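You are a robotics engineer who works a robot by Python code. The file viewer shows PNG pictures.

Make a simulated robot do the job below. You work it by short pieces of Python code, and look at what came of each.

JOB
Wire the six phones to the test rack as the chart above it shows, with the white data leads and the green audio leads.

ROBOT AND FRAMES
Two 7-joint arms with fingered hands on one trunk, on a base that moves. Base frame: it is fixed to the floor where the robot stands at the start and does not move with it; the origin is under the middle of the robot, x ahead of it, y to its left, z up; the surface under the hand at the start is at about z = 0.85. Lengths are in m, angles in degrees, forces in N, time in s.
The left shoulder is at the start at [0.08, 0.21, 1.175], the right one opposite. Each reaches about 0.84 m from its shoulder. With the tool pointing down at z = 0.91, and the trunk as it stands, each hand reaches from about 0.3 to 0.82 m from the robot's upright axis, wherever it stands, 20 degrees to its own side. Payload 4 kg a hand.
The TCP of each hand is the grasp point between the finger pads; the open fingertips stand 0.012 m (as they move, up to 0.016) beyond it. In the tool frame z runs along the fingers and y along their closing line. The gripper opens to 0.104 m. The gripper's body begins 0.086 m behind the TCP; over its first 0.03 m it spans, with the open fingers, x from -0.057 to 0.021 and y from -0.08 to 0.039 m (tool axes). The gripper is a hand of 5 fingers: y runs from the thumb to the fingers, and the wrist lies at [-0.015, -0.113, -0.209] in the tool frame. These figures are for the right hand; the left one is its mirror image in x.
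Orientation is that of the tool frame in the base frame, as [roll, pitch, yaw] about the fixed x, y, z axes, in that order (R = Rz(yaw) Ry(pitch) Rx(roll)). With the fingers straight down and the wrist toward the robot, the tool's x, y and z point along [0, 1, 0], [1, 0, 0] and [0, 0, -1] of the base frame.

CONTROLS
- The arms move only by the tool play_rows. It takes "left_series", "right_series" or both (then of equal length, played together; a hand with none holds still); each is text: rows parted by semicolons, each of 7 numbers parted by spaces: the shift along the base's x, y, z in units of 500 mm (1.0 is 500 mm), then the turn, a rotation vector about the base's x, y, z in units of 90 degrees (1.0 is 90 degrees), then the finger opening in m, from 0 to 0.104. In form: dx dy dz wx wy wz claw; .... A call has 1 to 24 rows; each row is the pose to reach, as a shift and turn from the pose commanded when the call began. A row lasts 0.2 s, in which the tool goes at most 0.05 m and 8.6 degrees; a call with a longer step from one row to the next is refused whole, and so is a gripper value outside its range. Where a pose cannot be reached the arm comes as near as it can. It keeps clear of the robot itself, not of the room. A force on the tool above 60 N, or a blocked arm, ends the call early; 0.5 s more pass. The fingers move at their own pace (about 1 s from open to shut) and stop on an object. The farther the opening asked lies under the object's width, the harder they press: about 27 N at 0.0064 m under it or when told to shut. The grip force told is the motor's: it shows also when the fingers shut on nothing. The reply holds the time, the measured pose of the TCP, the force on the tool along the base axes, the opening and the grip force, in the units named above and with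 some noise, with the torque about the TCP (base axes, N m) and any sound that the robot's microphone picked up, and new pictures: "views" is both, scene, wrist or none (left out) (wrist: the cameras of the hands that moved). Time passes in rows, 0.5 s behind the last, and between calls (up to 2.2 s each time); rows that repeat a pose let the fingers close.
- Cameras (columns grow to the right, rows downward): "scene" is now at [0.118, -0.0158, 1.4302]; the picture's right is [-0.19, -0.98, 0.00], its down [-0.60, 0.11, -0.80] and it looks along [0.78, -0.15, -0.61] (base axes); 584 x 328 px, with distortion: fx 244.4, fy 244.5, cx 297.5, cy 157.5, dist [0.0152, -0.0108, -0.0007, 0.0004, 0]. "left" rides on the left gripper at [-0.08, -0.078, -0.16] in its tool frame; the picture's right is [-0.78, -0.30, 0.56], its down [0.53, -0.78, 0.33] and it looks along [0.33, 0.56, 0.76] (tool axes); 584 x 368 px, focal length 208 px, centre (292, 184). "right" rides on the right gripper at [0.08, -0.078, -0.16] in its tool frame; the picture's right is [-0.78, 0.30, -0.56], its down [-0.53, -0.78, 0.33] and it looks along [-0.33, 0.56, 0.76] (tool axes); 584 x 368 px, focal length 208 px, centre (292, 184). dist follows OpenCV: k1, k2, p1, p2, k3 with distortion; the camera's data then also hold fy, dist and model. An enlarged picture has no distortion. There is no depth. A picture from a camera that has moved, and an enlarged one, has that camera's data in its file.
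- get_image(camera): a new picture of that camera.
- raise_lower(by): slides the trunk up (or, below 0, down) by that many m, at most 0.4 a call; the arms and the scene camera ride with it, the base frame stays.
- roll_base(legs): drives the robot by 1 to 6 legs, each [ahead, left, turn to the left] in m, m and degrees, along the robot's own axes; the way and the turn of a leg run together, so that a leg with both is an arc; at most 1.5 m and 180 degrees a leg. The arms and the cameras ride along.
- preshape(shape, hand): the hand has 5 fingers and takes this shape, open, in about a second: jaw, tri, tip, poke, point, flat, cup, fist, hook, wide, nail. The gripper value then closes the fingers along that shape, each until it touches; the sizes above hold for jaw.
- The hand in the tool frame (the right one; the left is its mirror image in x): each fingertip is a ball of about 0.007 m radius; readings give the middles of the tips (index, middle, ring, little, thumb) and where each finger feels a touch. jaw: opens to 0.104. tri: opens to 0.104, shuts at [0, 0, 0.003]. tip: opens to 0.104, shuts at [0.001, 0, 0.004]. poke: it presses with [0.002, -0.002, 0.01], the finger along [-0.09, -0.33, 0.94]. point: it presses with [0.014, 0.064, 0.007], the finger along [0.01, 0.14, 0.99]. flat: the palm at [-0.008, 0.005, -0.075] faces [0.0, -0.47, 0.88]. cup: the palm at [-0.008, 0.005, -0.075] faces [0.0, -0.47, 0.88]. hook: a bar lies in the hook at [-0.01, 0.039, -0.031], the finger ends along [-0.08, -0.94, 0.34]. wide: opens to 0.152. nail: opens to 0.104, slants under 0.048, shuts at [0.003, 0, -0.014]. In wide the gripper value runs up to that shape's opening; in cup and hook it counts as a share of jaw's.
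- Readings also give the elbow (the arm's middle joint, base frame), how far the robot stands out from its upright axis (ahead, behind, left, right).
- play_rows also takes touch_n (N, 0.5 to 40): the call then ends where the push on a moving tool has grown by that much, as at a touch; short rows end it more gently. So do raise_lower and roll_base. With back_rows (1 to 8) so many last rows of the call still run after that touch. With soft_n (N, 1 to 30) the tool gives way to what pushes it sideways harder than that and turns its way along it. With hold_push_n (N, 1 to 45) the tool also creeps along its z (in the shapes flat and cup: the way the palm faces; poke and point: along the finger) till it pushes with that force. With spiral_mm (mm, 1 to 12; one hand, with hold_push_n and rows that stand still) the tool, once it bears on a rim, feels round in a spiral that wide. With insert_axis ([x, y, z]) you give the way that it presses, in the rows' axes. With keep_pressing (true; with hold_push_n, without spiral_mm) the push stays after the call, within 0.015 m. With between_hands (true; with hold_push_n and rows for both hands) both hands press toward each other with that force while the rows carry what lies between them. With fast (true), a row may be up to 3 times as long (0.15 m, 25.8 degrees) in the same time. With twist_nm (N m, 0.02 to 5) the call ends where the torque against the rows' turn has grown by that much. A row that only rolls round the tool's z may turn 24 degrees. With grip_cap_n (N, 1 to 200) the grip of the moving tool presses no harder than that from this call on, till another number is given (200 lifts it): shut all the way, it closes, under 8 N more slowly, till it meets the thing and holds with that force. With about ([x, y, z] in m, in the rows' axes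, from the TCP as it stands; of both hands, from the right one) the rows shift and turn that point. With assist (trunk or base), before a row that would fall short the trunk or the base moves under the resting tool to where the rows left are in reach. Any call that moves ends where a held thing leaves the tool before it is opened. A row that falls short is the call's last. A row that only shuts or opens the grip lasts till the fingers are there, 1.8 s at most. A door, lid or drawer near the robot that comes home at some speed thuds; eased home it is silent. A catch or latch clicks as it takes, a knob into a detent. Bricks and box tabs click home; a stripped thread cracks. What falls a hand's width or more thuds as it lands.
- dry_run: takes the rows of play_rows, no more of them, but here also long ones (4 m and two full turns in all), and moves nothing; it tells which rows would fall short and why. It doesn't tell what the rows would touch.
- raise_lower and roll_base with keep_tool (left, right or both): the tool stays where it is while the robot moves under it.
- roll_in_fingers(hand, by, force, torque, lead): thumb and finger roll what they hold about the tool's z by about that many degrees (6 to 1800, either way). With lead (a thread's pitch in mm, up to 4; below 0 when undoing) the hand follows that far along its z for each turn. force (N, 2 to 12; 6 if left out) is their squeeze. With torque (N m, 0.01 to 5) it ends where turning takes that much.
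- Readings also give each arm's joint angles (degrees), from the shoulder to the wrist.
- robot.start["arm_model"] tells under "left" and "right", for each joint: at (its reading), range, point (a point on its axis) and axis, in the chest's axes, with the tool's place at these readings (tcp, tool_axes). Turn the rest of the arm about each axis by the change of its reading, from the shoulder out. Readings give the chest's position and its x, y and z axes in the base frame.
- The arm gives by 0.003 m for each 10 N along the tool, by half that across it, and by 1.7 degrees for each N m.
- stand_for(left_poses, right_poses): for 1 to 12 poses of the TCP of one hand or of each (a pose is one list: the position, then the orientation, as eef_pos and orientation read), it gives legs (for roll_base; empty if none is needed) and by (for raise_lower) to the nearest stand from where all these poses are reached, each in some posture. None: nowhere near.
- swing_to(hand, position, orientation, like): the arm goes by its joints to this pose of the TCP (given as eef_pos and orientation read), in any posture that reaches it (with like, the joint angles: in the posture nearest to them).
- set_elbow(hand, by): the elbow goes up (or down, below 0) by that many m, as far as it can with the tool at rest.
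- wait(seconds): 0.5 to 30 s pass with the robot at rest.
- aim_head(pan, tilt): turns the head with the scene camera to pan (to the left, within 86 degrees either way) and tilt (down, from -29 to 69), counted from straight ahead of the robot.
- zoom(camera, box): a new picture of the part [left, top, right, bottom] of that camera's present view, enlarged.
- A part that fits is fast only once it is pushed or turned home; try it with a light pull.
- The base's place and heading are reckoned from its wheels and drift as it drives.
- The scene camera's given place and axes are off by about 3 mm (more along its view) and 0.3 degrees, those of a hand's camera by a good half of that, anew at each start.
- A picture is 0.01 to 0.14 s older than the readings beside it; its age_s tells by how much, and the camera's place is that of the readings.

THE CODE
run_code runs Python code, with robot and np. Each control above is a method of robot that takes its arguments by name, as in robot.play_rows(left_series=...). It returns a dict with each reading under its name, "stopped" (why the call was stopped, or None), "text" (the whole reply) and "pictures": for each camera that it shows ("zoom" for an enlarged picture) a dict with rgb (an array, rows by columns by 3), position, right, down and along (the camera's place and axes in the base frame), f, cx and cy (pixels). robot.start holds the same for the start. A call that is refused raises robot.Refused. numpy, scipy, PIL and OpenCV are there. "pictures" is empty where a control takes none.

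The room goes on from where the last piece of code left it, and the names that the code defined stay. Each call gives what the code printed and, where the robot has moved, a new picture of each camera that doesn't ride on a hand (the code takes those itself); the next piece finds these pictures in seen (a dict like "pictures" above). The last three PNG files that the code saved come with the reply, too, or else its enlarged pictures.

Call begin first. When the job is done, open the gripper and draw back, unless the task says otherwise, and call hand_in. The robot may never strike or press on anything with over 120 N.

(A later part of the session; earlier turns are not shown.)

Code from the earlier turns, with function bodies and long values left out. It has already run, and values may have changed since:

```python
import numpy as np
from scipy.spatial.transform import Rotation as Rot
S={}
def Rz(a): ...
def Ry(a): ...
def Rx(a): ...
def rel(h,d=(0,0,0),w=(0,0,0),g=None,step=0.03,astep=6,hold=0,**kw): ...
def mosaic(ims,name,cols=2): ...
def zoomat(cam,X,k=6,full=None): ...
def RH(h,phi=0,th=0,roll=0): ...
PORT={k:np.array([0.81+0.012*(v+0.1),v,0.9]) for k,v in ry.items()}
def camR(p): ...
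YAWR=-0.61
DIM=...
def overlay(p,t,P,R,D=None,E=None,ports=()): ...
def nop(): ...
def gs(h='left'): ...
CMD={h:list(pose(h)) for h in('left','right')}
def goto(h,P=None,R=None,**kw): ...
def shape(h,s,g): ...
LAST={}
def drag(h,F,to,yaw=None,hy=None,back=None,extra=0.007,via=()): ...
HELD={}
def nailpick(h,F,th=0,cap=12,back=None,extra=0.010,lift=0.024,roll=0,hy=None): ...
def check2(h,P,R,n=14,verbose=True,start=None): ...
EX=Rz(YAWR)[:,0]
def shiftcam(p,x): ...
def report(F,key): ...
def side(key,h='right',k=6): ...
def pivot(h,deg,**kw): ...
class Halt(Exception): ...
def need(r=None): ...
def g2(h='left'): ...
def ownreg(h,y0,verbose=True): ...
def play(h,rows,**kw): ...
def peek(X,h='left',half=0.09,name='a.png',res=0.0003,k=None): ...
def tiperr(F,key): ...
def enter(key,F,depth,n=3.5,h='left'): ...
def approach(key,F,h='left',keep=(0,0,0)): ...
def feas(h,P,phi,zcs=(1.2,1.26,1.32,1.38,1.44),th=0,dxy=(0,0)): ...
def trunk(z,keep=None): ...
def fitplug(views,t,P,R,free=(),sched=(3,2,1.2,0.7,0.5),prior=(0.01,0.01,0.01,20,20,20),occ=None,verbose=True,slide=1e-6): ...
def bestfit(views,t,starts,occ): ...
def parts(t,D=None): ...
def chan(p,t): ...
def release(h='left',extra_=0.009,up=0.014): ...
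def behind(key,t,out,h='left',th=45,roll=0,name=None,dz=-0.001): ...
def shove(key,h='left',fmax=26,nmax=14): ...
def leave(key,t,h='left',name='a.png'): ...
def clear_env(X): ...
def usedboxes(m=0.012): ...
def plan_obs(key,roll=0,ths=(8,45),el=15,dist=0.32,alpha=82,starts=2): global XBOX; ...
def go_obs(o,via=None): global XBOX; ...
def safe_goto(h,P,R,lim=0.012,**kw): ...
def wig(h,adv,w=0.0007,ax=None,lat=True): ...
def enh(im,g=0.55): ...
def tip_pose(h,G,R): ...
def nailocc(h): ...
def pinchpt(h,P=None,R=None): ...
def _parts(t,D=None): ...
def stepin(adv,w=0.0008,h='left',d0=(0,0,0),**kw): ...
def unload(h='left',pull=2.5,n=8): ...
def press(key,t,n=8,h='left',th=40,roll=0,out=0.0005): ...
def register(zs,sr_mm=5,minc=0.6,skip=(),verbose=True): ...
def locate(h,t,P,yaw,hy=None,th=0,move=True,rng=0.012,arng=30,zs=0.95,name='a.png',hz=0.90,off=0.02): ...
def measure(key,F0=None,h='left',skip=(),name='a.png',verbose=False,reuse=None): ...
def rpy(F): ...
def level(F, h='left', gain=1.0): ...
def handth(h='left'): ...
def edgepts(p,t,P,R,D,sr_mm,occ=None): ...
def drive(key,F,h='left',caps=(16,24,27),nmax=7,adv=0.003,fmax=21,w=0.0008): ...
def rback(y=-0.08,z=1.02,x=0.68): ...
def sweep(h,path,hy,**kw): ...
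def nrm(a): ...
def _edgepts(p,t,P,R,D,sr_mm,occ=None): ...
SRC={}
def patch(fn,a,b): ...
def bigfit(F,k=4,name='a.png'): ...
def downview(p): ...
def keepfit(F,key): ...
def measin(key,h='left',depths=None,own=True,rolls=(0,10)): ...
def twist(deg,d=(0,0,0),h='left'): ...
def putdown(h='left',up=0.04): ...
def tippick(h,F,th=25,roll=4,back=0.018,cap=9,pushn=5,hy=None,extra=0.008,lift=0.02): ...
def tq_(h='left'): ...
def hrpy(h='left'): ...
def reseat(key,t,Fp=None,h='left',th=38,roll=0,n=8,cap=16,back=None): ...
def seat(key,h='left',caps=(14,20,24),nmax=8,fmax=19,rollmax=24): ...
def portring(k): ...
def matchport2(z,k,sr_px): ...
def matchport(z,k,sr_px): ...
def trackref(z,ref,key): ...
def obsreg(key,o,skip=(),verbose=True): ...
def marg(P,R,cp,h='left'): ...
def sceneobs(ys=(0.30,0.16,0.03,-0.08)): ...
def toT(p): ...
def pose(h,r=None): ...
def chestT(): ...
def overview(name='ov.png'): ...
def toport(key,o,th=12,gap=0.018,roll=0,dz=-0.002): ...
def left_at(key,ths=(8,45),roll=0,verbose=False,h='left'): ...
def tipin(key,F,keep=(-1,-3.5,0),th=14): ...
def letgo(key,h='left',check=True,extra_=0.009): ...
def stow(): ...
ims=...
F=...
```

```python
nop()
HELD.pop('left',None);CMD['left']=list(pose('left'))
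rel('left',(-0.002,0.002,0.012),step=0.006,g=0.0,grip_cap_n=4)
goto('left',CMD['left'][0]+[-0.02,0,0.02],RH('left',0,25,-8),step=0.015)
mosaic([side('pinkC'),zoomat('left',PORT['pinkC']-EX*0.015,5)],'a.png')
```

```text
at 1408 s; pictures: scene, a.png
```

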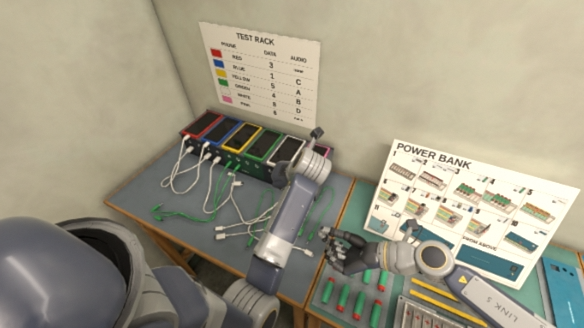

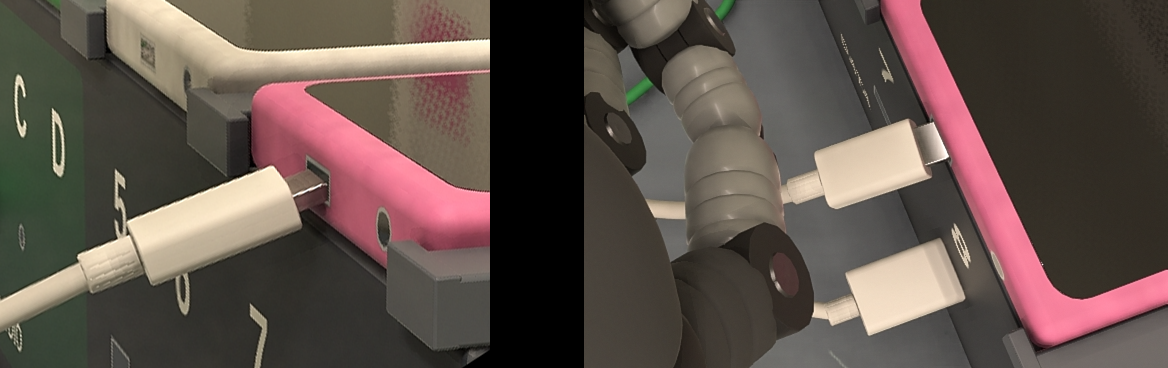

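```python
nop()
def fithang(key,t,h='left',pitches=(-8,-22),yaws=(-14,0,14),depth=0.002):
    o='right' if h=='left' else 'left';D=DIM[t]
    zr=obsreg(key,o,(key,),False);fl,xl=ownreg(h,PORT[key][1],False)
    zl=shiftcam(zoomat(h,PORT[key]-EX*0.018,6,fl),xl);Pm,Rm=pose(h);dR=camR(zl)@camR(fl).T;tr=lambda c:zl['position']+dR@(c-fl['position'])
    occ=[(tr(c),r) for c,r in nailocc(h)];vs=[zl,zr];starts=[]
    for p in pitches:
        for y in yaws: R=Rz(YAWR+y)@Ry(p);starts.append((PORT[key]+EX*depth-R[:,0]*D['ls'],R))
    D0=D['ls']
    try:
        D['ls']=0.0015;F,ns=bestfit(vs,t,starts,occ)
    finally: D['ls']=D0
    F['D']['ls']=D0;F['views']=vs;F['off']=tr(Pm)-EX*F['sl']-CMD[h][0];print(' hang',ns[:3],'sl %.1f'%(F['sl']*1000),(F['off']*1000).round(1),end='');report(F,key);keepfit(F,key);return F
try:
    rel('left',g=0.021,grip_cap_n=8);shape('left','tip',0.021)
    R=RH('left',YAWR,45,0);G=PORT['pinkC']+[-0.028,0.003,0.016]
    safe_goto('left',tip_pose('left',G,R),R,lim=-0.005,step=0.012,hold=1)
    F=fithang('pinkC','C')
except Halt as e: print('HALT',e)
mosaic(LAST['fit'],'a.png')
```

```text
hang [123, 123, 122] sl -0.5 [ 0.6 -2.1 -0.7]  tip-port mm [ 2.48 -0.55  0.11] rpy [  2.3 -18.9  -6. ]
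at 1414 s; pictures: scene, a.png
```

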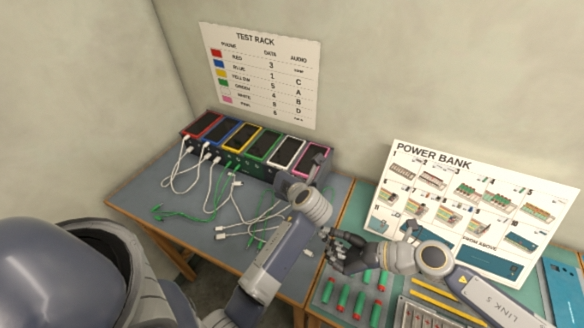

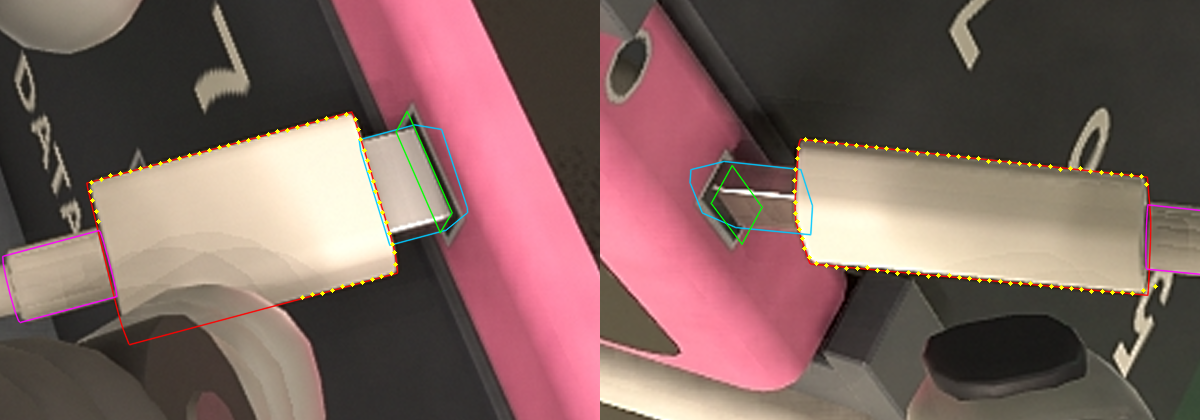

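```python
nop()
def regrab(key,F,h='left',th=45,roll=0,back=None,cap=9):
    t=F['t'];D=DIM[t];back=back or D['L']-0.0065;a=rpy(F)
    G=F['P']-F['R'][:,0]*back-F['off'];R=RH(h,YAWR+a[2]*0.8,th,roll)
    goto(h,tip_pose(h,G+[-0.003,0,0.012],R),R,step=0.008);goto(h,tip_pose(h,G,R),R,step=0.004);need()
    rel(h,g=0,hold=2,grip_cap_n=cap);gs(h)
    if not(S[h+'_touch'][0] and S[h+'_touch'][4]): raise Halt('regrab missed')
    HELD[h]=dict(t=t,back=back)
    piv=F['P']+F['R'][:,0]*(D['ls']-tiperr(F,key)[0]*0.5)-F['off'];Rt=Rz(YAWR)@Rx(a[0] if t=='J' else 0)
    w=Rot.from_matrix(Rt@F['R'].T).as_rotvec();P0,R0=CMD[h];n=max(1,int(np.ceil(np.degrees(np.linalg.norm(w))/3)))
    rows=[(piv+Rot.from_rotvec(w*(i+1)/n).apply(P0-piv)-P0+EX*0.0008*(i+1)/n,w*(i+1)/n,0) for i in range(n)]
    play(h,rows+[rows[-1]]*2);g2(h)
    return measin(key,h,rolls=(0,),depths=(0.002,0.0035) if t!='J' else (0.004,0.006,0.008))
try:
    F=regrab('pinkC',F)
except Halt as e: print('HALT',e)
mosaic(LAST['fit']+[side('pinkC')],'a.png')
```

```text
P [ 0.7854 -0.0817  0.958 ] F [-0.1 -0.1 -0.1] w 0.0067 g 8.8 I [-0.0004, 0.0126, 0.0037] T [-0.0001, -0.0117, 0.0032] touch [[0.0009, 0.007, 0.004], None, None, None, [-0.0008, -0.0054, 0.0036]]
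 P [ 0.7844 -0.0844  0.9661] F [-2.2  0.3 -0.3] T [-0.    0.04  0.  ] w 0.0062 g 8.8 tI [-0.0006, 0.0075, 0.0038] tT [0.0002, -0.0044, 0.0028] 
  in n [55, 36] [75, 68] sl 0.3 pinch [-16.7  -1.2   1.1]  tip-port mm [ 1.66 -0.6   0.23] rpy [-0.4 -2.1 -1.5]
at 1419 s; pictures: scene, a.png
```

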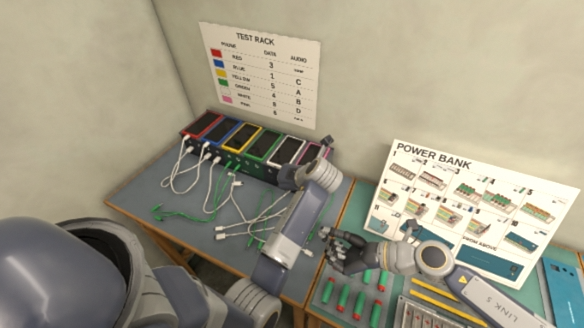

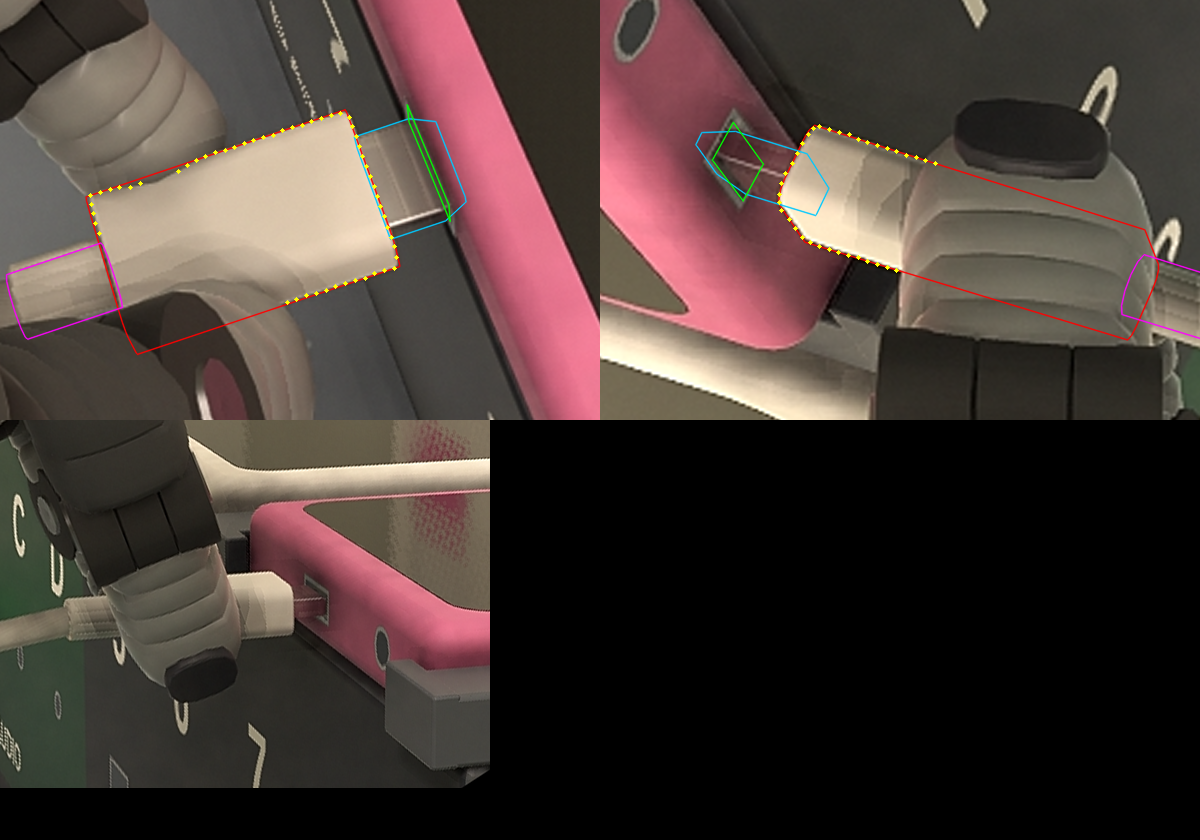

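```python
nop()
snap=seat('pinkC',caps=(14,19,23))
```

```text
F [-2.2  0.2  0.1] g 14.2 T [0.0001, -0.0104, 0.0031]  
  in n [40, 28] [59, 59, 59] sl 0.2 pinch [-15.1  -2.4  -1. ]  tip-port mm [ 2.48 -0.72  0.06] rpy [-1.   1.6 -1.9]
  F [-5.6 -0.9  0.2] g 19.1 T [-0.001, -0.0087, 0.0031]  
  in n [41, 20] [52, 47, 47] sl 0.1 pinch [-12.5  -1.5   0.3]  tip-port mm [3.17 0.1  0.39] rpy [-4.4 -1.8  1.7]
  F [-8.8 -0.3  0.5] g 23.0 T [-0.0007, -0.0093, 0.0036]  
regscreen [-0.9 -5.6 -3.7  5.2  0.4 -4. ] [67, 85, 112] [202, 69, 68]
  in n [36, 17] [45, 43, 33] sl 0.0 pinch [-11.9  -2.1  -2.2]  tip-port mm [3.48 0.03 0.29] rpy [-3.5 -2.1 -0.3]
   >> ['heard: snap']
  F [-7.2  0.   0.7] g 22.8 T [-0.0007, -0.0093, 0.0036] snap 
  in n [40, 20] [49] sl -0.2 pinch [-12.1  -0.3  -0.1]  tip-port mm [ 7.03 -0.36  0.19] rpy [-2.1 -1.  -2.8]
 P [ 0.7947 -0.0825  0.9657] F [-7.2  0.   0.7] w 0.0054 g 22.8 I [-0.0015, 0.0104, 0.0038] T [-0.0007, -0.0093, 0.0036] touch [[-0.0009, 0.0067, 0.005], None, None, None, [0.0002, -0.005, 0.0033]]
snap True [ -2.1 -26.    1.4]
at 1426 s; pictures: scene, a.png
```

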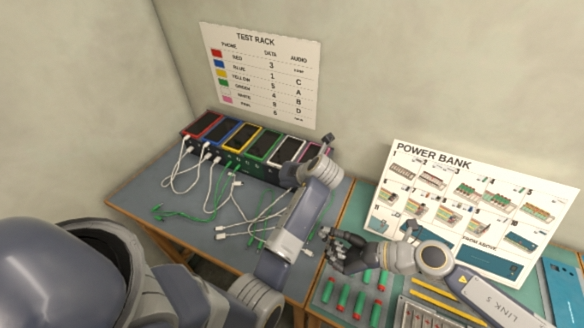

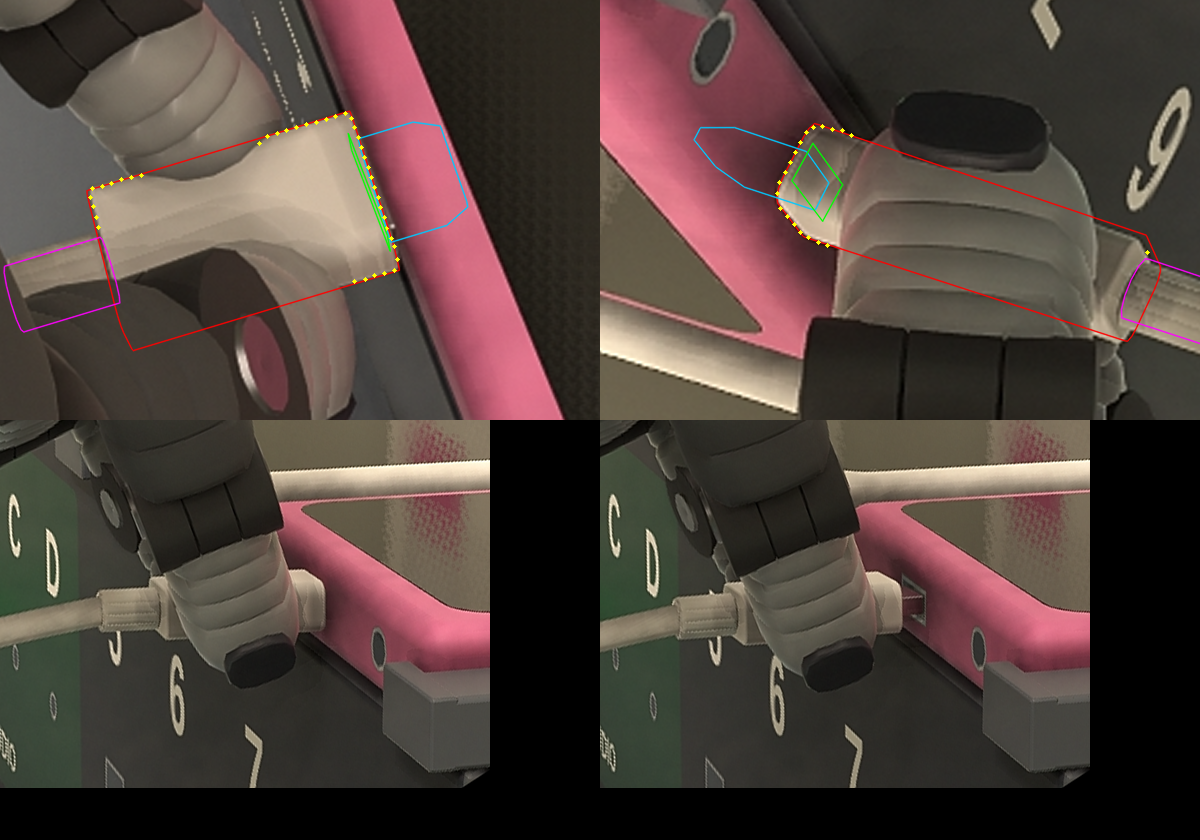

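```python
nop()
Fp=letgo('pinkC');stow();zs=overview()
```

```text
inport pinkC: face-port mm [ 0.1  -0.13 -0.13] rpy [-2.5 -1.2 -0.2] n [77, 82] [139, 138, 138] off [-1.3 -3.1 -0.8]
at 1437 s; pictures: scene, a.png, ov.png
```

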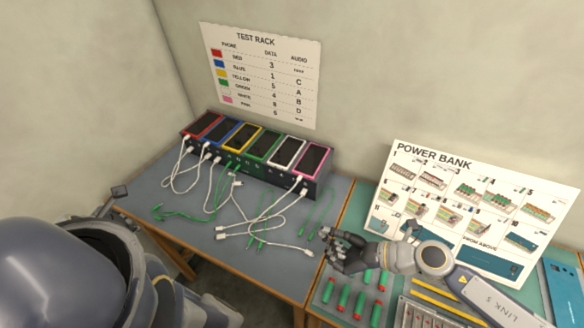

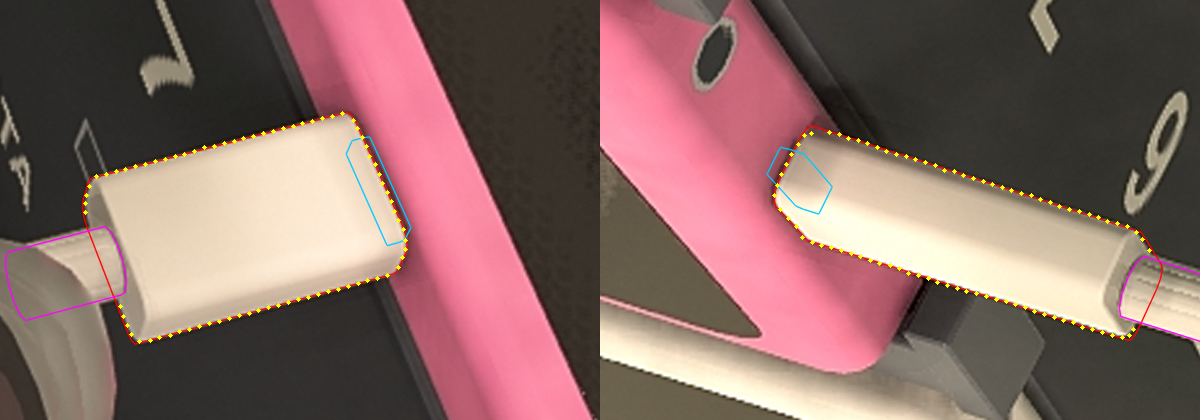

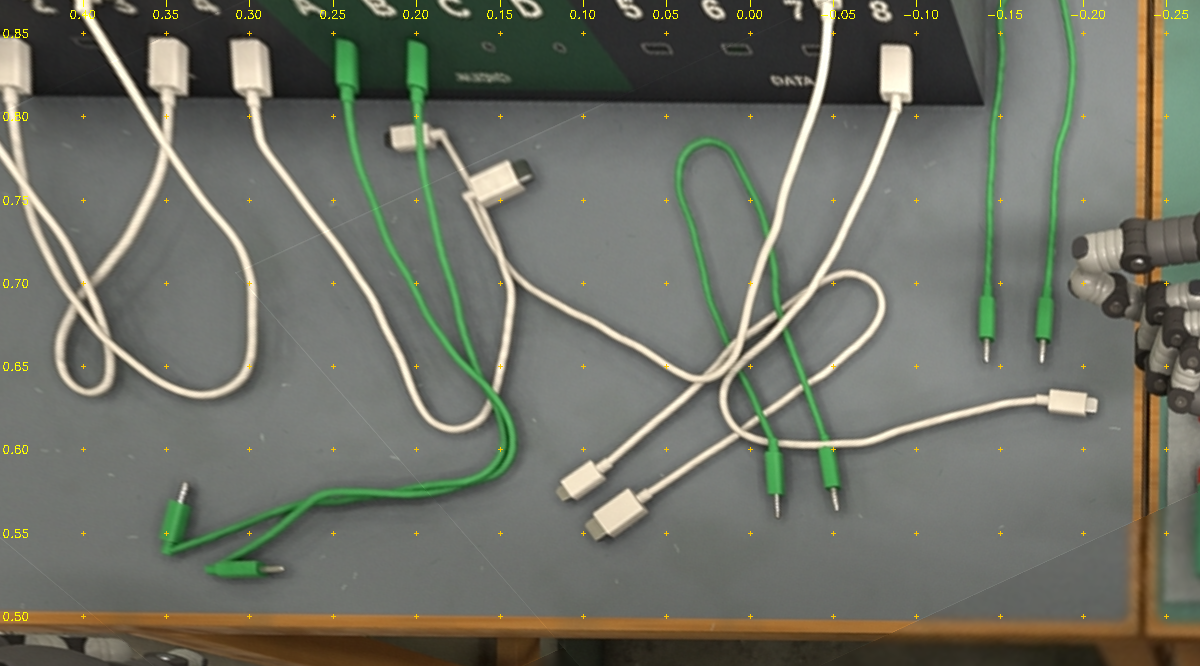

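```python
nop()
try:
    safe_goto('left',[0.62,0.12,1.0],RH('left',-20,5))
    sweep('left',[(0.712,0.108),(0.68,0.10),(0.65,0.09),(0.625,0.082)],-20,zs=0.96)
    rel('left',(0.0,0,0.03))
    im=peek([0.69,0.11],half=0.10)
except Halt as e: print('HALT',e)
```

```text
touch z 0.8617
 P [0.6251 0.081  0.8627] F [ 0.   0.  -0.9] w 0.0002 g 4.4 I [-0.0019, 0.0054, 0.0045] T [-0.0001, -0.0047, 0.0034] touch [None, None, None, None, None]
at 1453 s; pictures: scene, a.png
```

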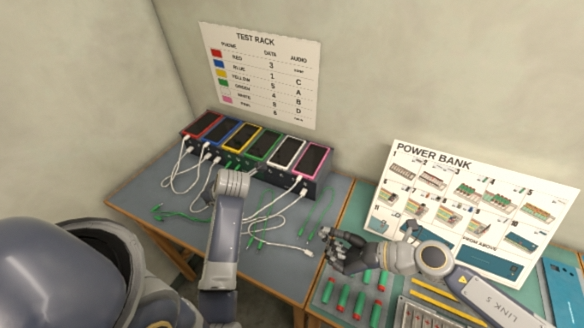

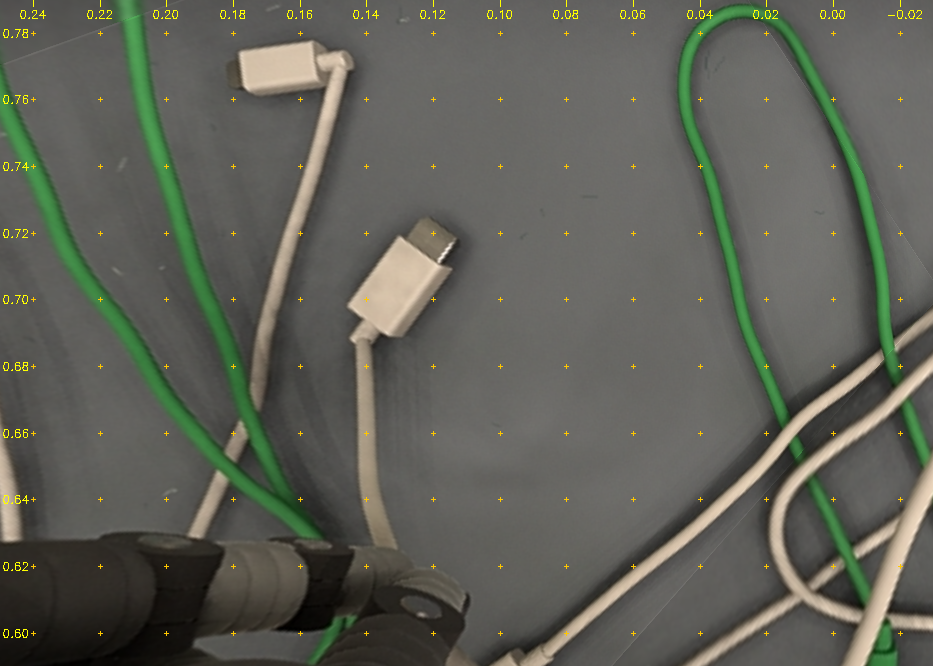

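```python
nop()
try:
    sweep('left',[(0.674,0.157),(0.675,0.13),(0.677,0.103)],-85,zs=0.93)
    shape('left','nail',0.026)
    F=locate('left','A',[0.722,0.095],-15,hz=0.915,off=0.02,zs=0.93,rng=0.022,arng=50)
    im=peek([0.70,0.10],half=0.065,name=None);mosaic(LAST['loc']+[im],'a.png')
except Halt as e: print('HALT',e)
```

```text
touch z 0.8626
 P [0.6781 0.1023 0.8623] F [-1.   0.2  0.9] w 0.0003 g 3.8 I [-0.002, 0.0058, 0.0057] T [0.0017, -0.0038, 0.0045] touch [None, None, None, None, None]
loc [0.7236 0.1147 0.8528] 26.7 [104, 103, 56, 47, 67] [-0.3 -0.4 26.7]
at 1474 s; pictures: scene, a.png
```

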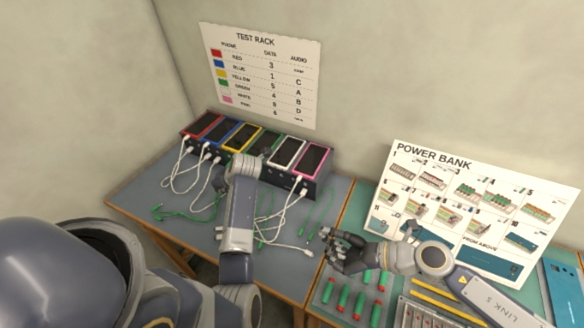

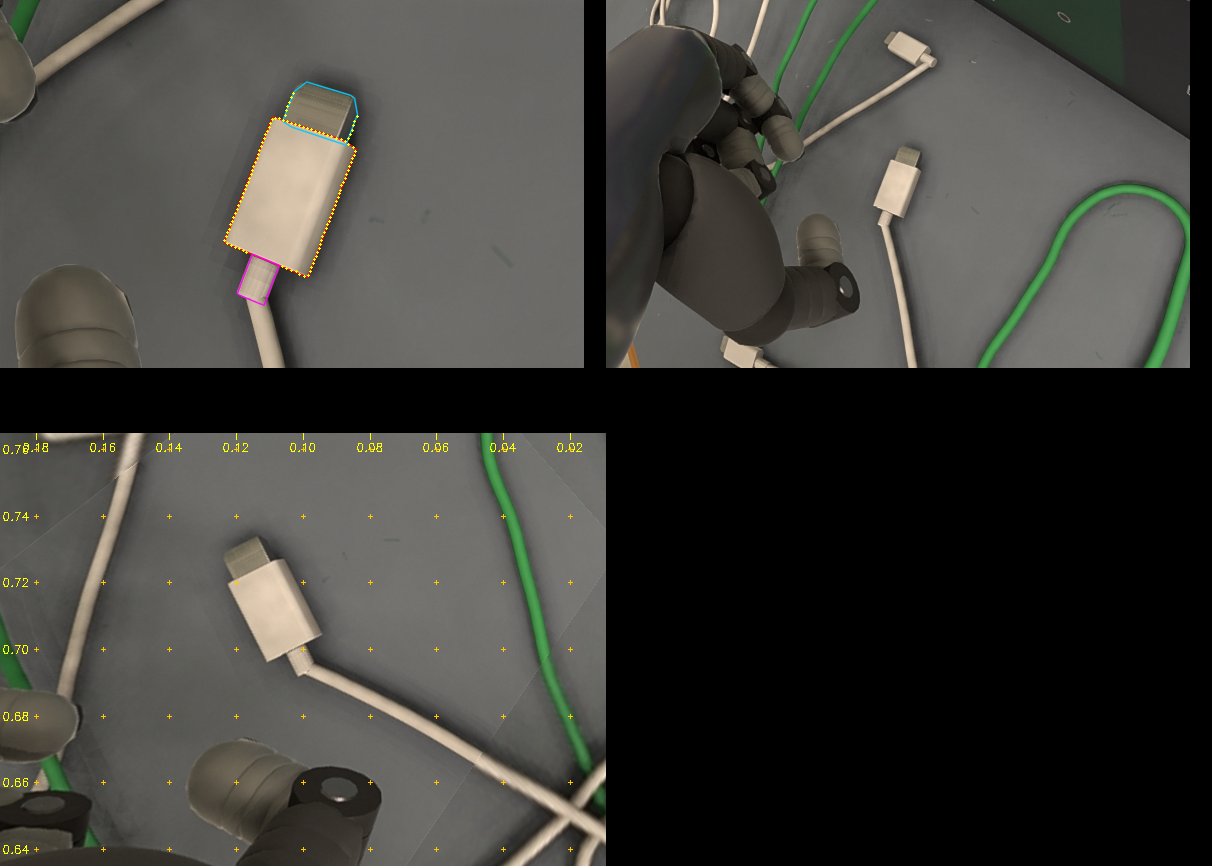

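```python
nop()
try:
    W,q=check2('left',[0.703,0.106,0.846],RH('left',20,0))
    if W[0]>0.002 or W[1]<3: raise Halt('reach')
    ok=nailpick('left',F,cap=8,back=0.0205,hy=21);ims=list(LAST['pk'])
    if ok:
        safe_goto('left',[0.70,0.07,0.895],RH('left',5,8),step=0.015,lim=0.0)
        safe_goto('left',[0.735,0.005,0.895],RH('left',0,10),step=0.015,lim=0.0)
        o=plan_obs('6',roll=(0,-20),ths=(12,),el=17,dist=0.33,alpha=80,starts=4)
        F=toport('6',o);ims=LAST['fit']+ims+[overlay(F['views'][1],'A',F['P'],F['R'],ports=['5','7','6'])]
except Halt as e: print('HALT',e)
mosaic(ims,'a.png')
```

```text
check2 left err 0.0000 marg 38 env -0.012 other 0.069 q [-11.  42.  59.  51. -74. -73.  87.]
 P [0.7039 0.1039 0.8426] F [-0.2 -0.5  1.3] w 0.0264 g 0.0 I [-0.0022, 0.0191, -0.0146] T [-0.0027, -0.021, -0.0154] touch [[-0.0064, 0.0155, -0.0071], None, None, None, None]
 P [0.7037 0.1037 0.8426] F [-0.6 -0.1  3.2] w 0.0112 g 5.3 I [-0.0046, 0.0124, -0.0149] T [-0.0026, -0.0142, -0.0157] touch [[-0.0044, 0.0082, -0.0134], None, None, None, [-0.0027, -0.0089, -0.0134]]
 P [0.7033 0.1036 0.8659] F [-0.1  0.3 -0.4] w 0.0107 g 5.2 I [-0.0046, 0.0124, -0.0149] T [-0.0026, -0.0142, -0.0157] touch [[-0.0038, 0.0074, -0.0127], None, None, None, [-0.0015, -0.0087, -0.0108]]
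 P [0.7034 0.1036 0.8658] F [ 0.2 -0.1  0.2] w 0.0104 g 8.1 I [-0.0044, 0.0106, -0.013] T [-0.0026, -0.0142, -0.0157] touch [[-0.0029, 0.007, -0.012], None, None, None, [-0.0024, -0.0095, -0.0106]]
cost 1.9 a 76 e 18 D 0.39 uv [129. 144.] cl 0.035 sl 0.042 m 43 cam [ 0.705 -0.373  1.02 ] P [ 0.616 -0.203  0.986] q [  33.   50. -104.   81.  -64.   36.  -63.]
 P [ 0.761  -0.0085  0.8864] F [ 0.8 -0.1 -0.5] w 0.0102 g 8.0 I [-0.0044, 0.0106, -0.013] T [-0.0026, -0.0142, -0.0157] touch [[-0.0032, 0.0069, -0.0124], None, None, None, [-0.0004, -0.0094, -0.0095]]
reg [ 1.7 -0.6  0.6  0.6  0.4  1.5] C:0.18 D:0.22 5:0.06 6:0.02 7:0.14 C:0.26 D:0.24 5:0.12 6:0.17 7:0.03 whiteJ:0.17 pinkJ:0.13
regscreen [ 0.3 -3.1  0.1  2.2 -0.4 -0.3] [7, 65, 106] [171, 171, 168]
  fit re 0 n [50, 62] [98, 95, 90] in 0.96 sl 0.7 pinch [-19.3  -0.8  -0. ]  tip-port mm [-19.9   -0.37   2.04] rpy [ 8.1 -6.9  1.2]
  fit re 0 n [51, 59] [90, 90, 88] in 0.96 sl 0.9 pinch [-19.2  -0.6  -0.6]  tip-port mm [-20.08  -0.46   2.42] rpy [ 3.3 -6.6  1.5]
at 1489 s; pictures: scene, a.png
```

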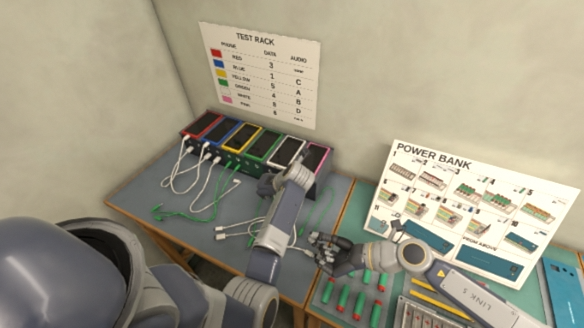

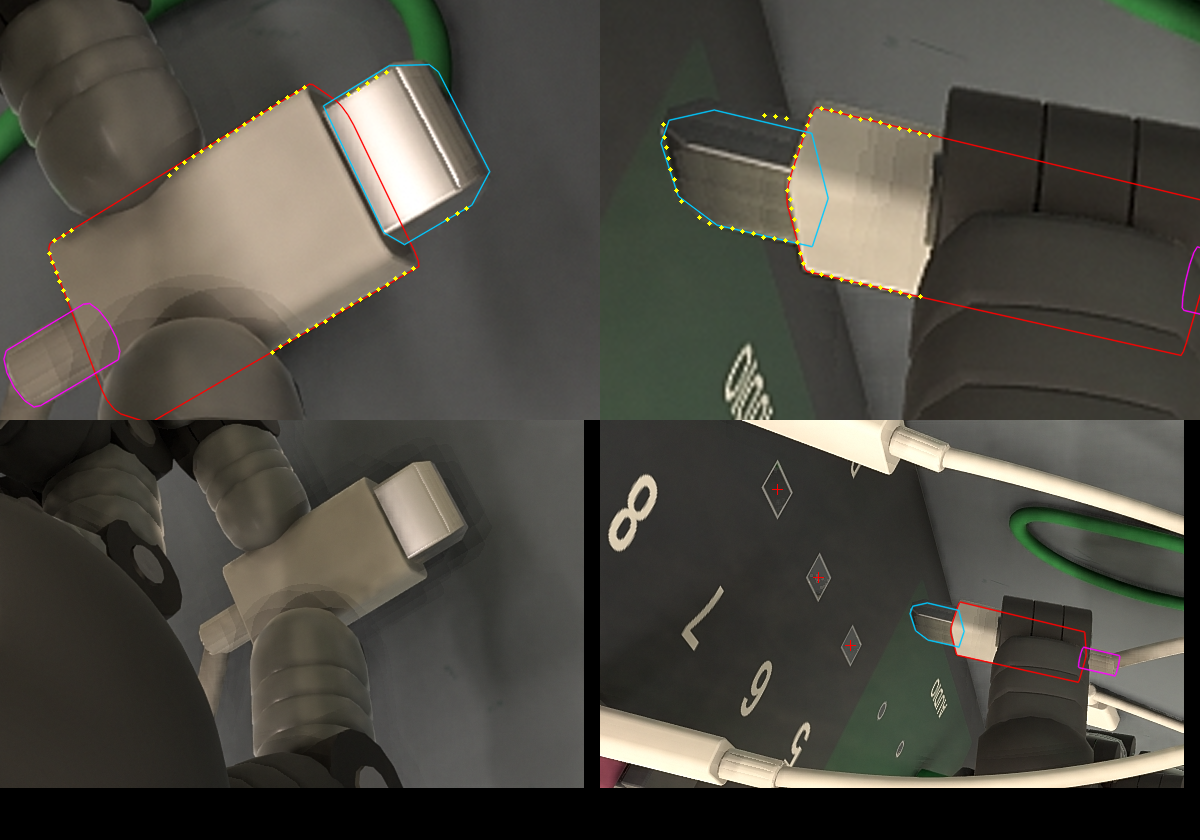

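```python
import inspect
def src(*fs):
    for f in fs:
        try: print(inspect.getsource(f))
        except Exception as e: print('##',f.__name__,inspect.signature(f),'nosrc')
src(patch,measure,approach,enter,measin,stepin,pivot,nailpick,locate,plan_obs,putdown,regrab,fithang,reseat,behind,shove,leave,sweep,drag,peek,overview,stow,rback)
print(HELD)
```

```text
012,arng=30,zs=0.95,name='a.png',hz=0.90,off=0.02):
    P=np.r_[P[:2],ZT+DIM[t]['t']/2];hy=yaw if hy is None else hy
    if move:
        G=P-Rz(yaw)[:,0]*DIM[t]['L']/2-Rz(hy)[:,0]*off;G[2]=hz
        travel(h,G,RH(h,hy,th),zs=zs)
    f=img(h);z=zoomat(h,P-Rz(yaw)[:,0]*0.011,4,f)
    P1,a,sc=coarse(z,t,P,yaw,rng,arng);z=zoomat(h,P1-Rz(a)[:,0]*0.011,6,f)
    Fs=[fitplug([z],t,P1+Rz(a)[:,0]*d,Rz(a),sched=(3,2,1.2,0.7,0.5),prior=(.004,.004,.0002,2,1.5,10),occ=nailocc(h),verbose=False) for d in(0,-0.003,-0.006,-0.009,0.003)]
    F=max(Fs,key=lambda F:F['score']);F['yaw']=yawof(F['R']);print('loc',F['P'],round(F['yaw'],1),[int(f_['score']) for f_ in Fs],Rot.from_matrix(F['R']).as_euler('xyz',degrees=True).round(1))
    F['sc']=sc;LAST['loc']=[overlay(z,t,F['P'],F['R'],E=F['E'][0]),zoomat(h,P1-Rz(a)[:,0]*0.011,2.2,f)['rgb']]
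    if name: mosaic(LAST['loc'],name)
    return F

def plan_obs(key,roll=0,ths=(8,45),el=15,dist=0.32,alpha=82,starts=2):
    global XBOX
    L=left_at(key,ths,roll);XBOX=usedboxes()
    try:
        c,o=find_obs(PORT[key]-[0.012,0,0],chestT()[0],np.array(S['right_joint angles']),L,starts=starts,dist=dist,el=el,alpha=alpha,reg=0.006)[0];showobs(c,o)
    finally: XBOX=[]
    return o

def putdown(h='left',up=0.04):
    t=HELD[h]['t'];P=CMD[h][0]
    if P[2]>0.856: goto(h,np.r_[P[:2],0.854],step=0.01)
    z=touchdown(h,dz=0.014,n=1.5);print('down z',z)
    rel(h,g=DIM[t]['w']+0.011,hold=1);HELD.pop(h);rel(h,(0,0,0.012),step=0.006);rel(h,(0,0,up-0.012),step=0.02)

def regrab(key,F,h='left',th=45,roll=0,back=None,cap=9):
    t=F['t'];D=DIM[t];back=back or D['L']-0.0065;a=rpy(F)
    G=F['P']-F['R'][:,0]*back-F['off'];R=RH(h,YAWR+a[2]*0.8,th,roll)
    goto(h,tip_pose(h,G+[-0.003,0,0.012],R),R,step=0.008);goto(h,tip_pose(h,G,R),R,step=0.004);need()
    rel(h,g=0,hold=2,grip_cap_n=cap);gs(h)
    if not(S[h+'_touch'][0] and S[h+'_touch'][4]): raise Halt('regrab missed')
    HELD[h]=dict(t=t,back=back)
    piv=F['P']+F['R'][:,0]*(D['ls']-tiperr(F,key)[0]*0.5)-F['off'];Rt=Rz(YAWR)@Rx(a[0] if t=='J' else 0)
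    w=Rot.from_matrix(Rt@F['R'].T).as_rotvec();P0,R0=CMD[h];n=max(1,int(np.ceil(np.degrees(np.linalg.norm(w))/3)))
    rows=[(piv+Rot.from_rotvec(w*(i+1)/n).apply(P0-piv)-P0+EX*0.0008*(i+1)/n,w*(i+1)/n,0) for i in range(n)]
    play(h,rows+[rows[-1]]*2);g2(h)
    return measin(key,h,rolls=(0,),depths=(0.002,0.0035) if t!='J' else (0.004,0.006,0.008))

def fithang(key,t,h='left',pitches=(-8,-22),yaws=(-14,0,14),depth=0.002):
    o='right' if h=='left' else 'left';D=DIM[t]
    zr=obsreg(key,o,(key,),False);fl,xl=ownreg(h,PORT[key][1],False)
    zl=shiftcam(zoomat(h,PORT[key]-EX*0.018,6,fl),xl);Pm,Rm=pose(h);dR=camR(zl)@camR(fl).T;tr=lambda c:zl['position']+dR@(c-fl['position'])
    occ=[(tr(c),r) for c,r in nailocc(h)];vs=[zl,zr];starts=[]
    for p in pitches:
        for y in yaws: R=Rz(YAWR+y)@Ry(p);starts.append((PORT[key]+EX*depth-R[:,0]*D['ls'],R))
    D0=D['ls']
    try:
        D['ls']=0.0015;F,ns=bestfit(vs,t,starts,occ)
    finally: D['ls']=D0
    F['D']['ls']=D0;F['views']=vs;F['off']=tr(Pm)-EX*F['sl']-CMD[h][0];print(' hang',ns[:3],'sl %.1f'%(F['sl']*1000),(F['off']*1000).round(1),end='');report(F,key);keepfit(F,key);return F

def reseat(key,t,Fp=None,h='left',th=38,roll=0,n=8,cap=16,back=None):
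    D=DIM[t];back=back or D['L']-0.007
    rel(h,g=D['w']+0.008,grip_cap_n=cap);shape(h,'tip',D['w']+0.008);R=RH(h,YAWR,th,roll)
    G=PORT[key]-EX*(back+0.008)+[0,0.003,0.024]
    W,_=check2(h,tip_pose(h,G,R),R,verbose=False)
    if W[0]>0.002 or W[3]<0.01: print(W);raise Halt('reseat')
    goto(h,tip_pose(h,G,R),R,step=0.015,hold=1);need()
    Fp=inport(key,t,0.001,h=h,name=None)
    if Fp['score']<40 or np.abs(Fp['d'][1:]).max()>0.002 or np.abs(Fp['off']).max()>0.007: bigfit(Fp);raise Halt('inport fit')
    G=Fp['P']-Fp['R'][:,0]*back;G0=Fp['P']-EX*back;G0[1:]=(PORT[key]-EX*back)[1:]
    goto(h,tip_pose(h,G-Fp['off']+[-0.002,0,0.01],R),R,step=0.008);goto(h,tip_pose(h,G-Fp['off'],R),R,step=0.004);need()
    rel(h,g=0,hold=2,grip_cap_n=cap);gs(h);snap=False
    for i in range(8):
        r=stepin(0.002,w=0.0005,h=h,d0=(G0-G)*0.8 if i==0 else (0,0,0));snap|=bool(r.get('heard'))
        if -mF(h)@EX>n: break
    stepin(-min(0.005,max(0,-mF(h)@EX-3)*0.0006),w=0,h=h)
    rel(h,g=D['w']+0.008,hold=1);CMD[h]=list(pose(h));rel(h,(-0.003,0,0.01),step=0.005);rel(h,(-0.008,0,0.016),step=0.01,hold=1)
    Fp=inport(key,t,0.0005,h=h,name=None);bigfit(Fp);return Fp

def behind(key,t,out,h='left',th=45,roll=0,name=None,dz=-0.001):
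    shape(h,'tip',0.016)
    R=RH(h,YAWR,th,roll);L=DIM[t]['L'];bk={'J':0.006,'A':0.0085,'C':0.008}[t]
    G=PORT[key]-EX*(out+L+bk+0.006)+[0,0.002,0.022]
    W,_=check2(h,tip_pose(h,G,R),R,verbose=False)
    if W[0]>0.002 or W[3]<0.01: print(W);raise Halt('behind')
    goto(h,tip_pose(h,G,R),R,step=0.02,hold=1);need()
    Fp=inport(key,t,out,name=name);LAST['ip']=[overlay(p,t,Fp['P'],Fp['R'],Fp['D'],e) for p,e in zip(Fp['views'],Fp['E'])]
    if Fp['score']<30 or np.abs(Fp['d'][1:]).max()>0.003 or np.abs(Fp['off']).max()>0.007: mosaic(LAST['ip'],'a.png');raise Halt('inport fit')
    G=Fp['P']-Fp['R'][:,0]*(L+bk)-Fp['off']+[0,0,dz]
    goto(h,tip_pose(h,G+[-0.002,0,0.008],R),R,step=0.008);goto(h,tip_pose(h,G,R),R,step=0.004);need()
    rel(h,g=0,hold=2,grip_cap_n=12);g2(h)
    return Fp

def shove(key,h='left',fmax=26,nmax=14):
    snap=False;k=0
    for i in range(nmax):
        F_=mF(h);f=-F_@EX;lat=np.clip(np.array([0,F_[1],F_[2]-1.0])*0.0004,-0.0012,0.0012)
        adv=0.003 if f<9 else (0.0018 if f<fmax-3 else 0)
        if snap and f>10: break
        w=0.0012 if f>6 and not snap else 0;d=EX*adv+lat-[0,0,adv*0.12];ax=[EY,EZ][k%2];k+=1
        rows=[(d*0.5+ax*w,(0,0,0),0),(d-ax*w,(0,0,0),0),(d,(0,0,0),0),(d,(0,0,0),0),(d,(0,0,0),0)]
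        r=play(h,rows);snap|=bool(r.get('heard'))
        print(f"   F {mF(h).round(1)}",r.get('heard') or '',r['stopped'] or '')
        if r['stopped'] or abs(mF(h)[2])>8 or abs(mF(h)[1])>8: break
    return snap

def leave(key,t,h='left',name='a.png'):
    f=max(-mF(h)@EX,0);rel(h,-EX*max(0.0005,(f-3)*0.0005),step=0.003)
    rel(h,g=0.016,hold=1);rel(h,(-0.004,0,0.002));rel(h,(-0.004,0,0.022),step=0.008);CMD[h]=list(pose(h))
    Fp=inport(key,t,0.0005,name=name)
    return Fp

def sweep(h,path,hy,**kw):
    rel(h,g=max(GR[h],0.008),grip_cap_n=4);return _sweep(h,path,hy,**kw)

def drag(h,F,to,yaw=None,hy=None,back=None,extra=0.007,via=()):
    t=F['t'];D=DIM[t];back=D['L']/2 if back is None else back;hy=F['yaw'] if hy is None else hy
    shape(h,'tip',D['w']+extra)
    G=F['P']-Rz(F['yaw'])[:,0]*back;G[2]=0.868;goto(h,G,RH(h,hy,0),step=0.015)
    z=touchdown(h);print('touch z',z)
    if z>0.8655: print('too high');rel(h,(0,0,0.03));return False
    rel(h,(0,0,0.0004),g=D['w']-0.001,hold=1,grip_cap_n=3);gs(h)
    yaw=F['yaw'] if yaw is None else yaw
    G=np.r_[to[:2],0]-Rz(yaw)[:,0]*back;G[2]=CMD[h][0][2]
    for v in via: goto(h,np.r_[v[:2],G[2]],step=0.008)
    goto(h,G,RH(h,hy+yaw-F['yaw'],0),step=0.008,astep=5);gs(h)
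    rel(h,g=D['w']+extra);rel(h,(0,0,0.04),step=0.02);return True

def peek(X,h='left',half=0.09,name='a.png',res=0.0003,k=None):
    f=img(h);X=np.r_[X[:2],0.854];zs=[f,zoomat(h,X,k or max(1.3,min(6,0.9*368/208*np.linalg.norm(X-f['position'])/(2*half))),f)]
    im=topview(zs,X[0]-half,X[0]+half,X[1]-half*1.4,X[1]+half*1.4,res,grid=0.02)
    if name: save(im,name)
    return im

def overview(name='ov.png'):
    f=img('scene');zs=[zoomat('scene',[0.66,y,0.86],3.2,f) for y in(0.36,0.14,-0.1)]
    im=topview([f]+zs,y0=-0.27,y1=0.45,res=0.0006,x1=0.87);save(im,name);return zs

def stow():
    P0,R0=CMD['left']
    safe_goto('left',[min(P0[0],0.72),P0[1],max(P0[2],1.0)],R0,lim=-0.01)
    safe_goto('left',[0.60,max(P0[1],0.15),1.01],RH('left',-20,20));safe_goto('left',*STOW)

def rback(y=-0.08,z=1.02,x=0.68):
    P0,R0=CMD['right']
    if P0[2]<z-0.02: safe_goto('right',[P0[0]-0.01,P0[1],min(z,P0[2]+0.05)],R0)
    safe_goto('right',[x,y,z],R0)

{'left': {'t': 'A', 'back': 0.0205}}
at 1489 s; pictures: none, as the robot has not moved
```

```python
nop()
F=measure('6',F,name=None)
F=tipin('6',F)
```

```text
fit re 0 n [52, 58] [89, 88, 88] in 0.94 sl 0.9 pinch [-19.2  -0.6  -0.6]  tip-port mm [-20.08  -0.45   2.45] rpy [ 3.4 -6.7  1.5]
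  fit re 1 n [45, 74] [91, 68, 64] in 0.90 sl -0.3 pinch [-21.   -2.8   0.8]  tip-port mm [-4.09  0.77 -4.13] rpy [10.5 -0.   0. ]
Traceback (most recent call last):
  File "code264", line 3, in <module>
    F=tipin('6',F)
  File "code245", line 3, in tipin
    F=approach(key,F,keep=keep);gs();print(hrpy());ims=list(LAST['fit']);t=F['t']
  File "code105", line 20, in approach
    correct(F,key,0.005,keep=keep);need();F=remeasure(key,F,0.005,0.003)
                                            ~~~~~~~~~^^^^^^^^^^^^^^^^^^^
  File "code105", line 13, in remeasure
    if np.abs(e).max()>tol or F['inl']<0.6: mosaic(LAST['fit'],'a.png');raise Halt('implausible %s'%e)
                                                                        ^^^^^^^^^^^^^^^^^^^^^^^^^^^^^^
Halt: implausible [ 0.0009  0.0008 -0.0041]
at 1490 s; pictures: scene, a.png
```

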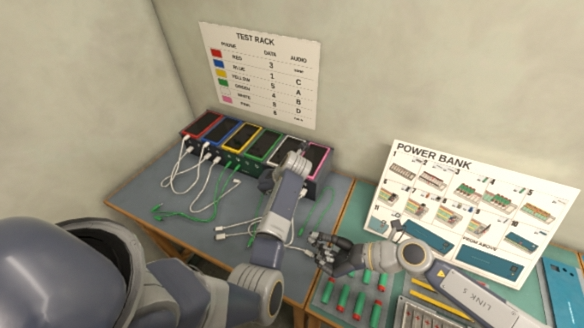

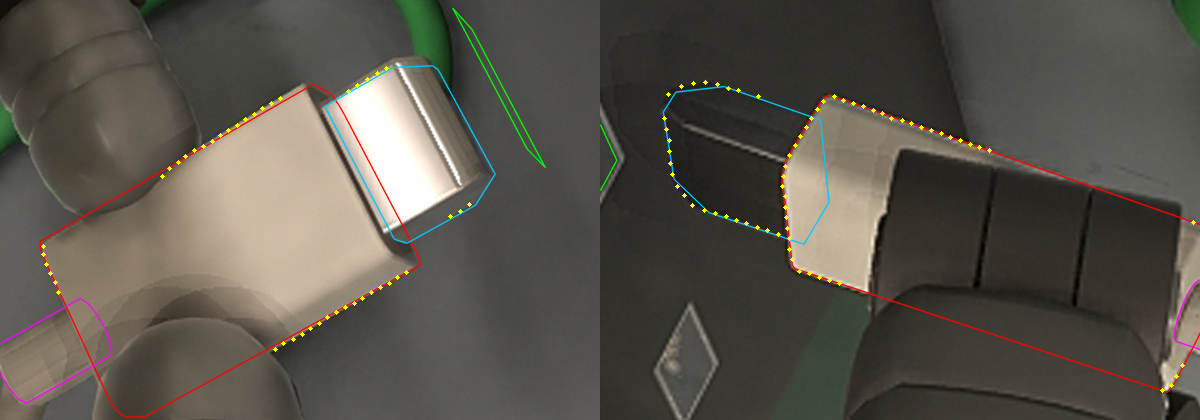

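```python
nop();gs()
F=measure('6',verbose=True);print(hrpy())
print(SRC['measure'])
```

```text
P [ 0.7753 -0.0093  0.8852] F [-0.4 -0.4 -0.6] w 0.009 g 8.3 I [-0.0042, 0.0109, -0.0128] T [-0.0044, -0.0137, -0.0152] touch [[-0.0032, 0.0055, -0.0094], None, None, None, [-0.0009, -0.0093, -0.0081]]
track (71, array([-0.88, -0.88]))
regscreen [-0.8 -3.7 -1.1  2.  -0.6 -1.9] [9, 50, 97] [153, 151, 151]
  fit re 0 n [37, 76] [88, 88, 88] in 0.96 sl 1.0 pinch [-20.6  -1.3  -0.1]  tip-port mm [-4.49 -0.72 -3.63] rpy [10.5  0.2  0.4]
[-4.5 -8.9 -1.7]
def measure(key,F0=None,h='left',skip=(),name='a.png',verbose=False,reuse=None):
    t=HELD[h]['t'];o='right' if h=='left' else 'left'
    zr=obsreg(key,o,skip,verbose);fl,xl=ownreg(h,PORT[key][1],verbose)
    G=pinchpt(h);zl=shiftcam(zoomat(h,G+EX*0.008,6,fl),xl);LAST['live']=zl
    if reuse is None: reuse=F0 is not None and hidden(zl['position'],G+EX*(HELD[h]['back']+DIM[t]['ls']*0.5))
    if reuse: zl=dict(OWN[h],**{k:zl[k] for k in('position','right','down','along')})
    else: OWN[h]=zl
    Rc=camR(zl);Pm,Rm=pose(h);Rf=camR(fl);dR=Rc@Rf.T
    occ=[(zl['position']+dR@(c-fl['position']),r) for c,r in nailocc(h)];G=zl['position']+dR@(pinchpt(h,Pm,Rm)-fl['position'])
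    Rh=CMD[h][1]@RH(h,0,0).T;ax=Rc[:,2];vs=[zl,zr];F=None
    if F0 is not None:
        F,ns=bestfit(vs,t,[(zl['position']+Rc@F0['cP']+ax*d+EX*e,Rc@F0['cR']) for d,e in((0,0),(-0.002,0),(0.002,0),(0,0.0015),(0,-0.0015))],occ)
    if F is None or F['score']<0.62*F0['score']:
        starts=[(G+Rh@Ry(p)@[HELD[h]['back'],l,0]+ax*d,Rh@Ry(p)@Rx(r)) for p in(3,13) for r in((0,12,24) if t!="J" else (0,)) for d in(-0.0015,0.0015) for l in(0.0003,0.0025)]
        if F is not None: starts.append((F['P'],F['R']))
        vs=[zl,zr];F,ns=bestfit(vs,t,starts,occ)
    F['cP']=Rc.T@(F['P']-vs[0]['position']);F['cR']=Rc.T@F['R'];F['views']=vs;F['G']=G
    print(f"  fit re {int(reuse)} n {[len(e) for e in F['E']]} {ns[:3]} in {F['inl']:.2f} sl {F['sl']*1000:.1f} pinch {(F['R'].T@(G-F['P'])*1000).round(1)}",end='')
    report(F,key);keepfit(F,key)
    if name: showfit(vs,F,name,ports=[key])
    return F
at 1490 s; pictures: a.png
```

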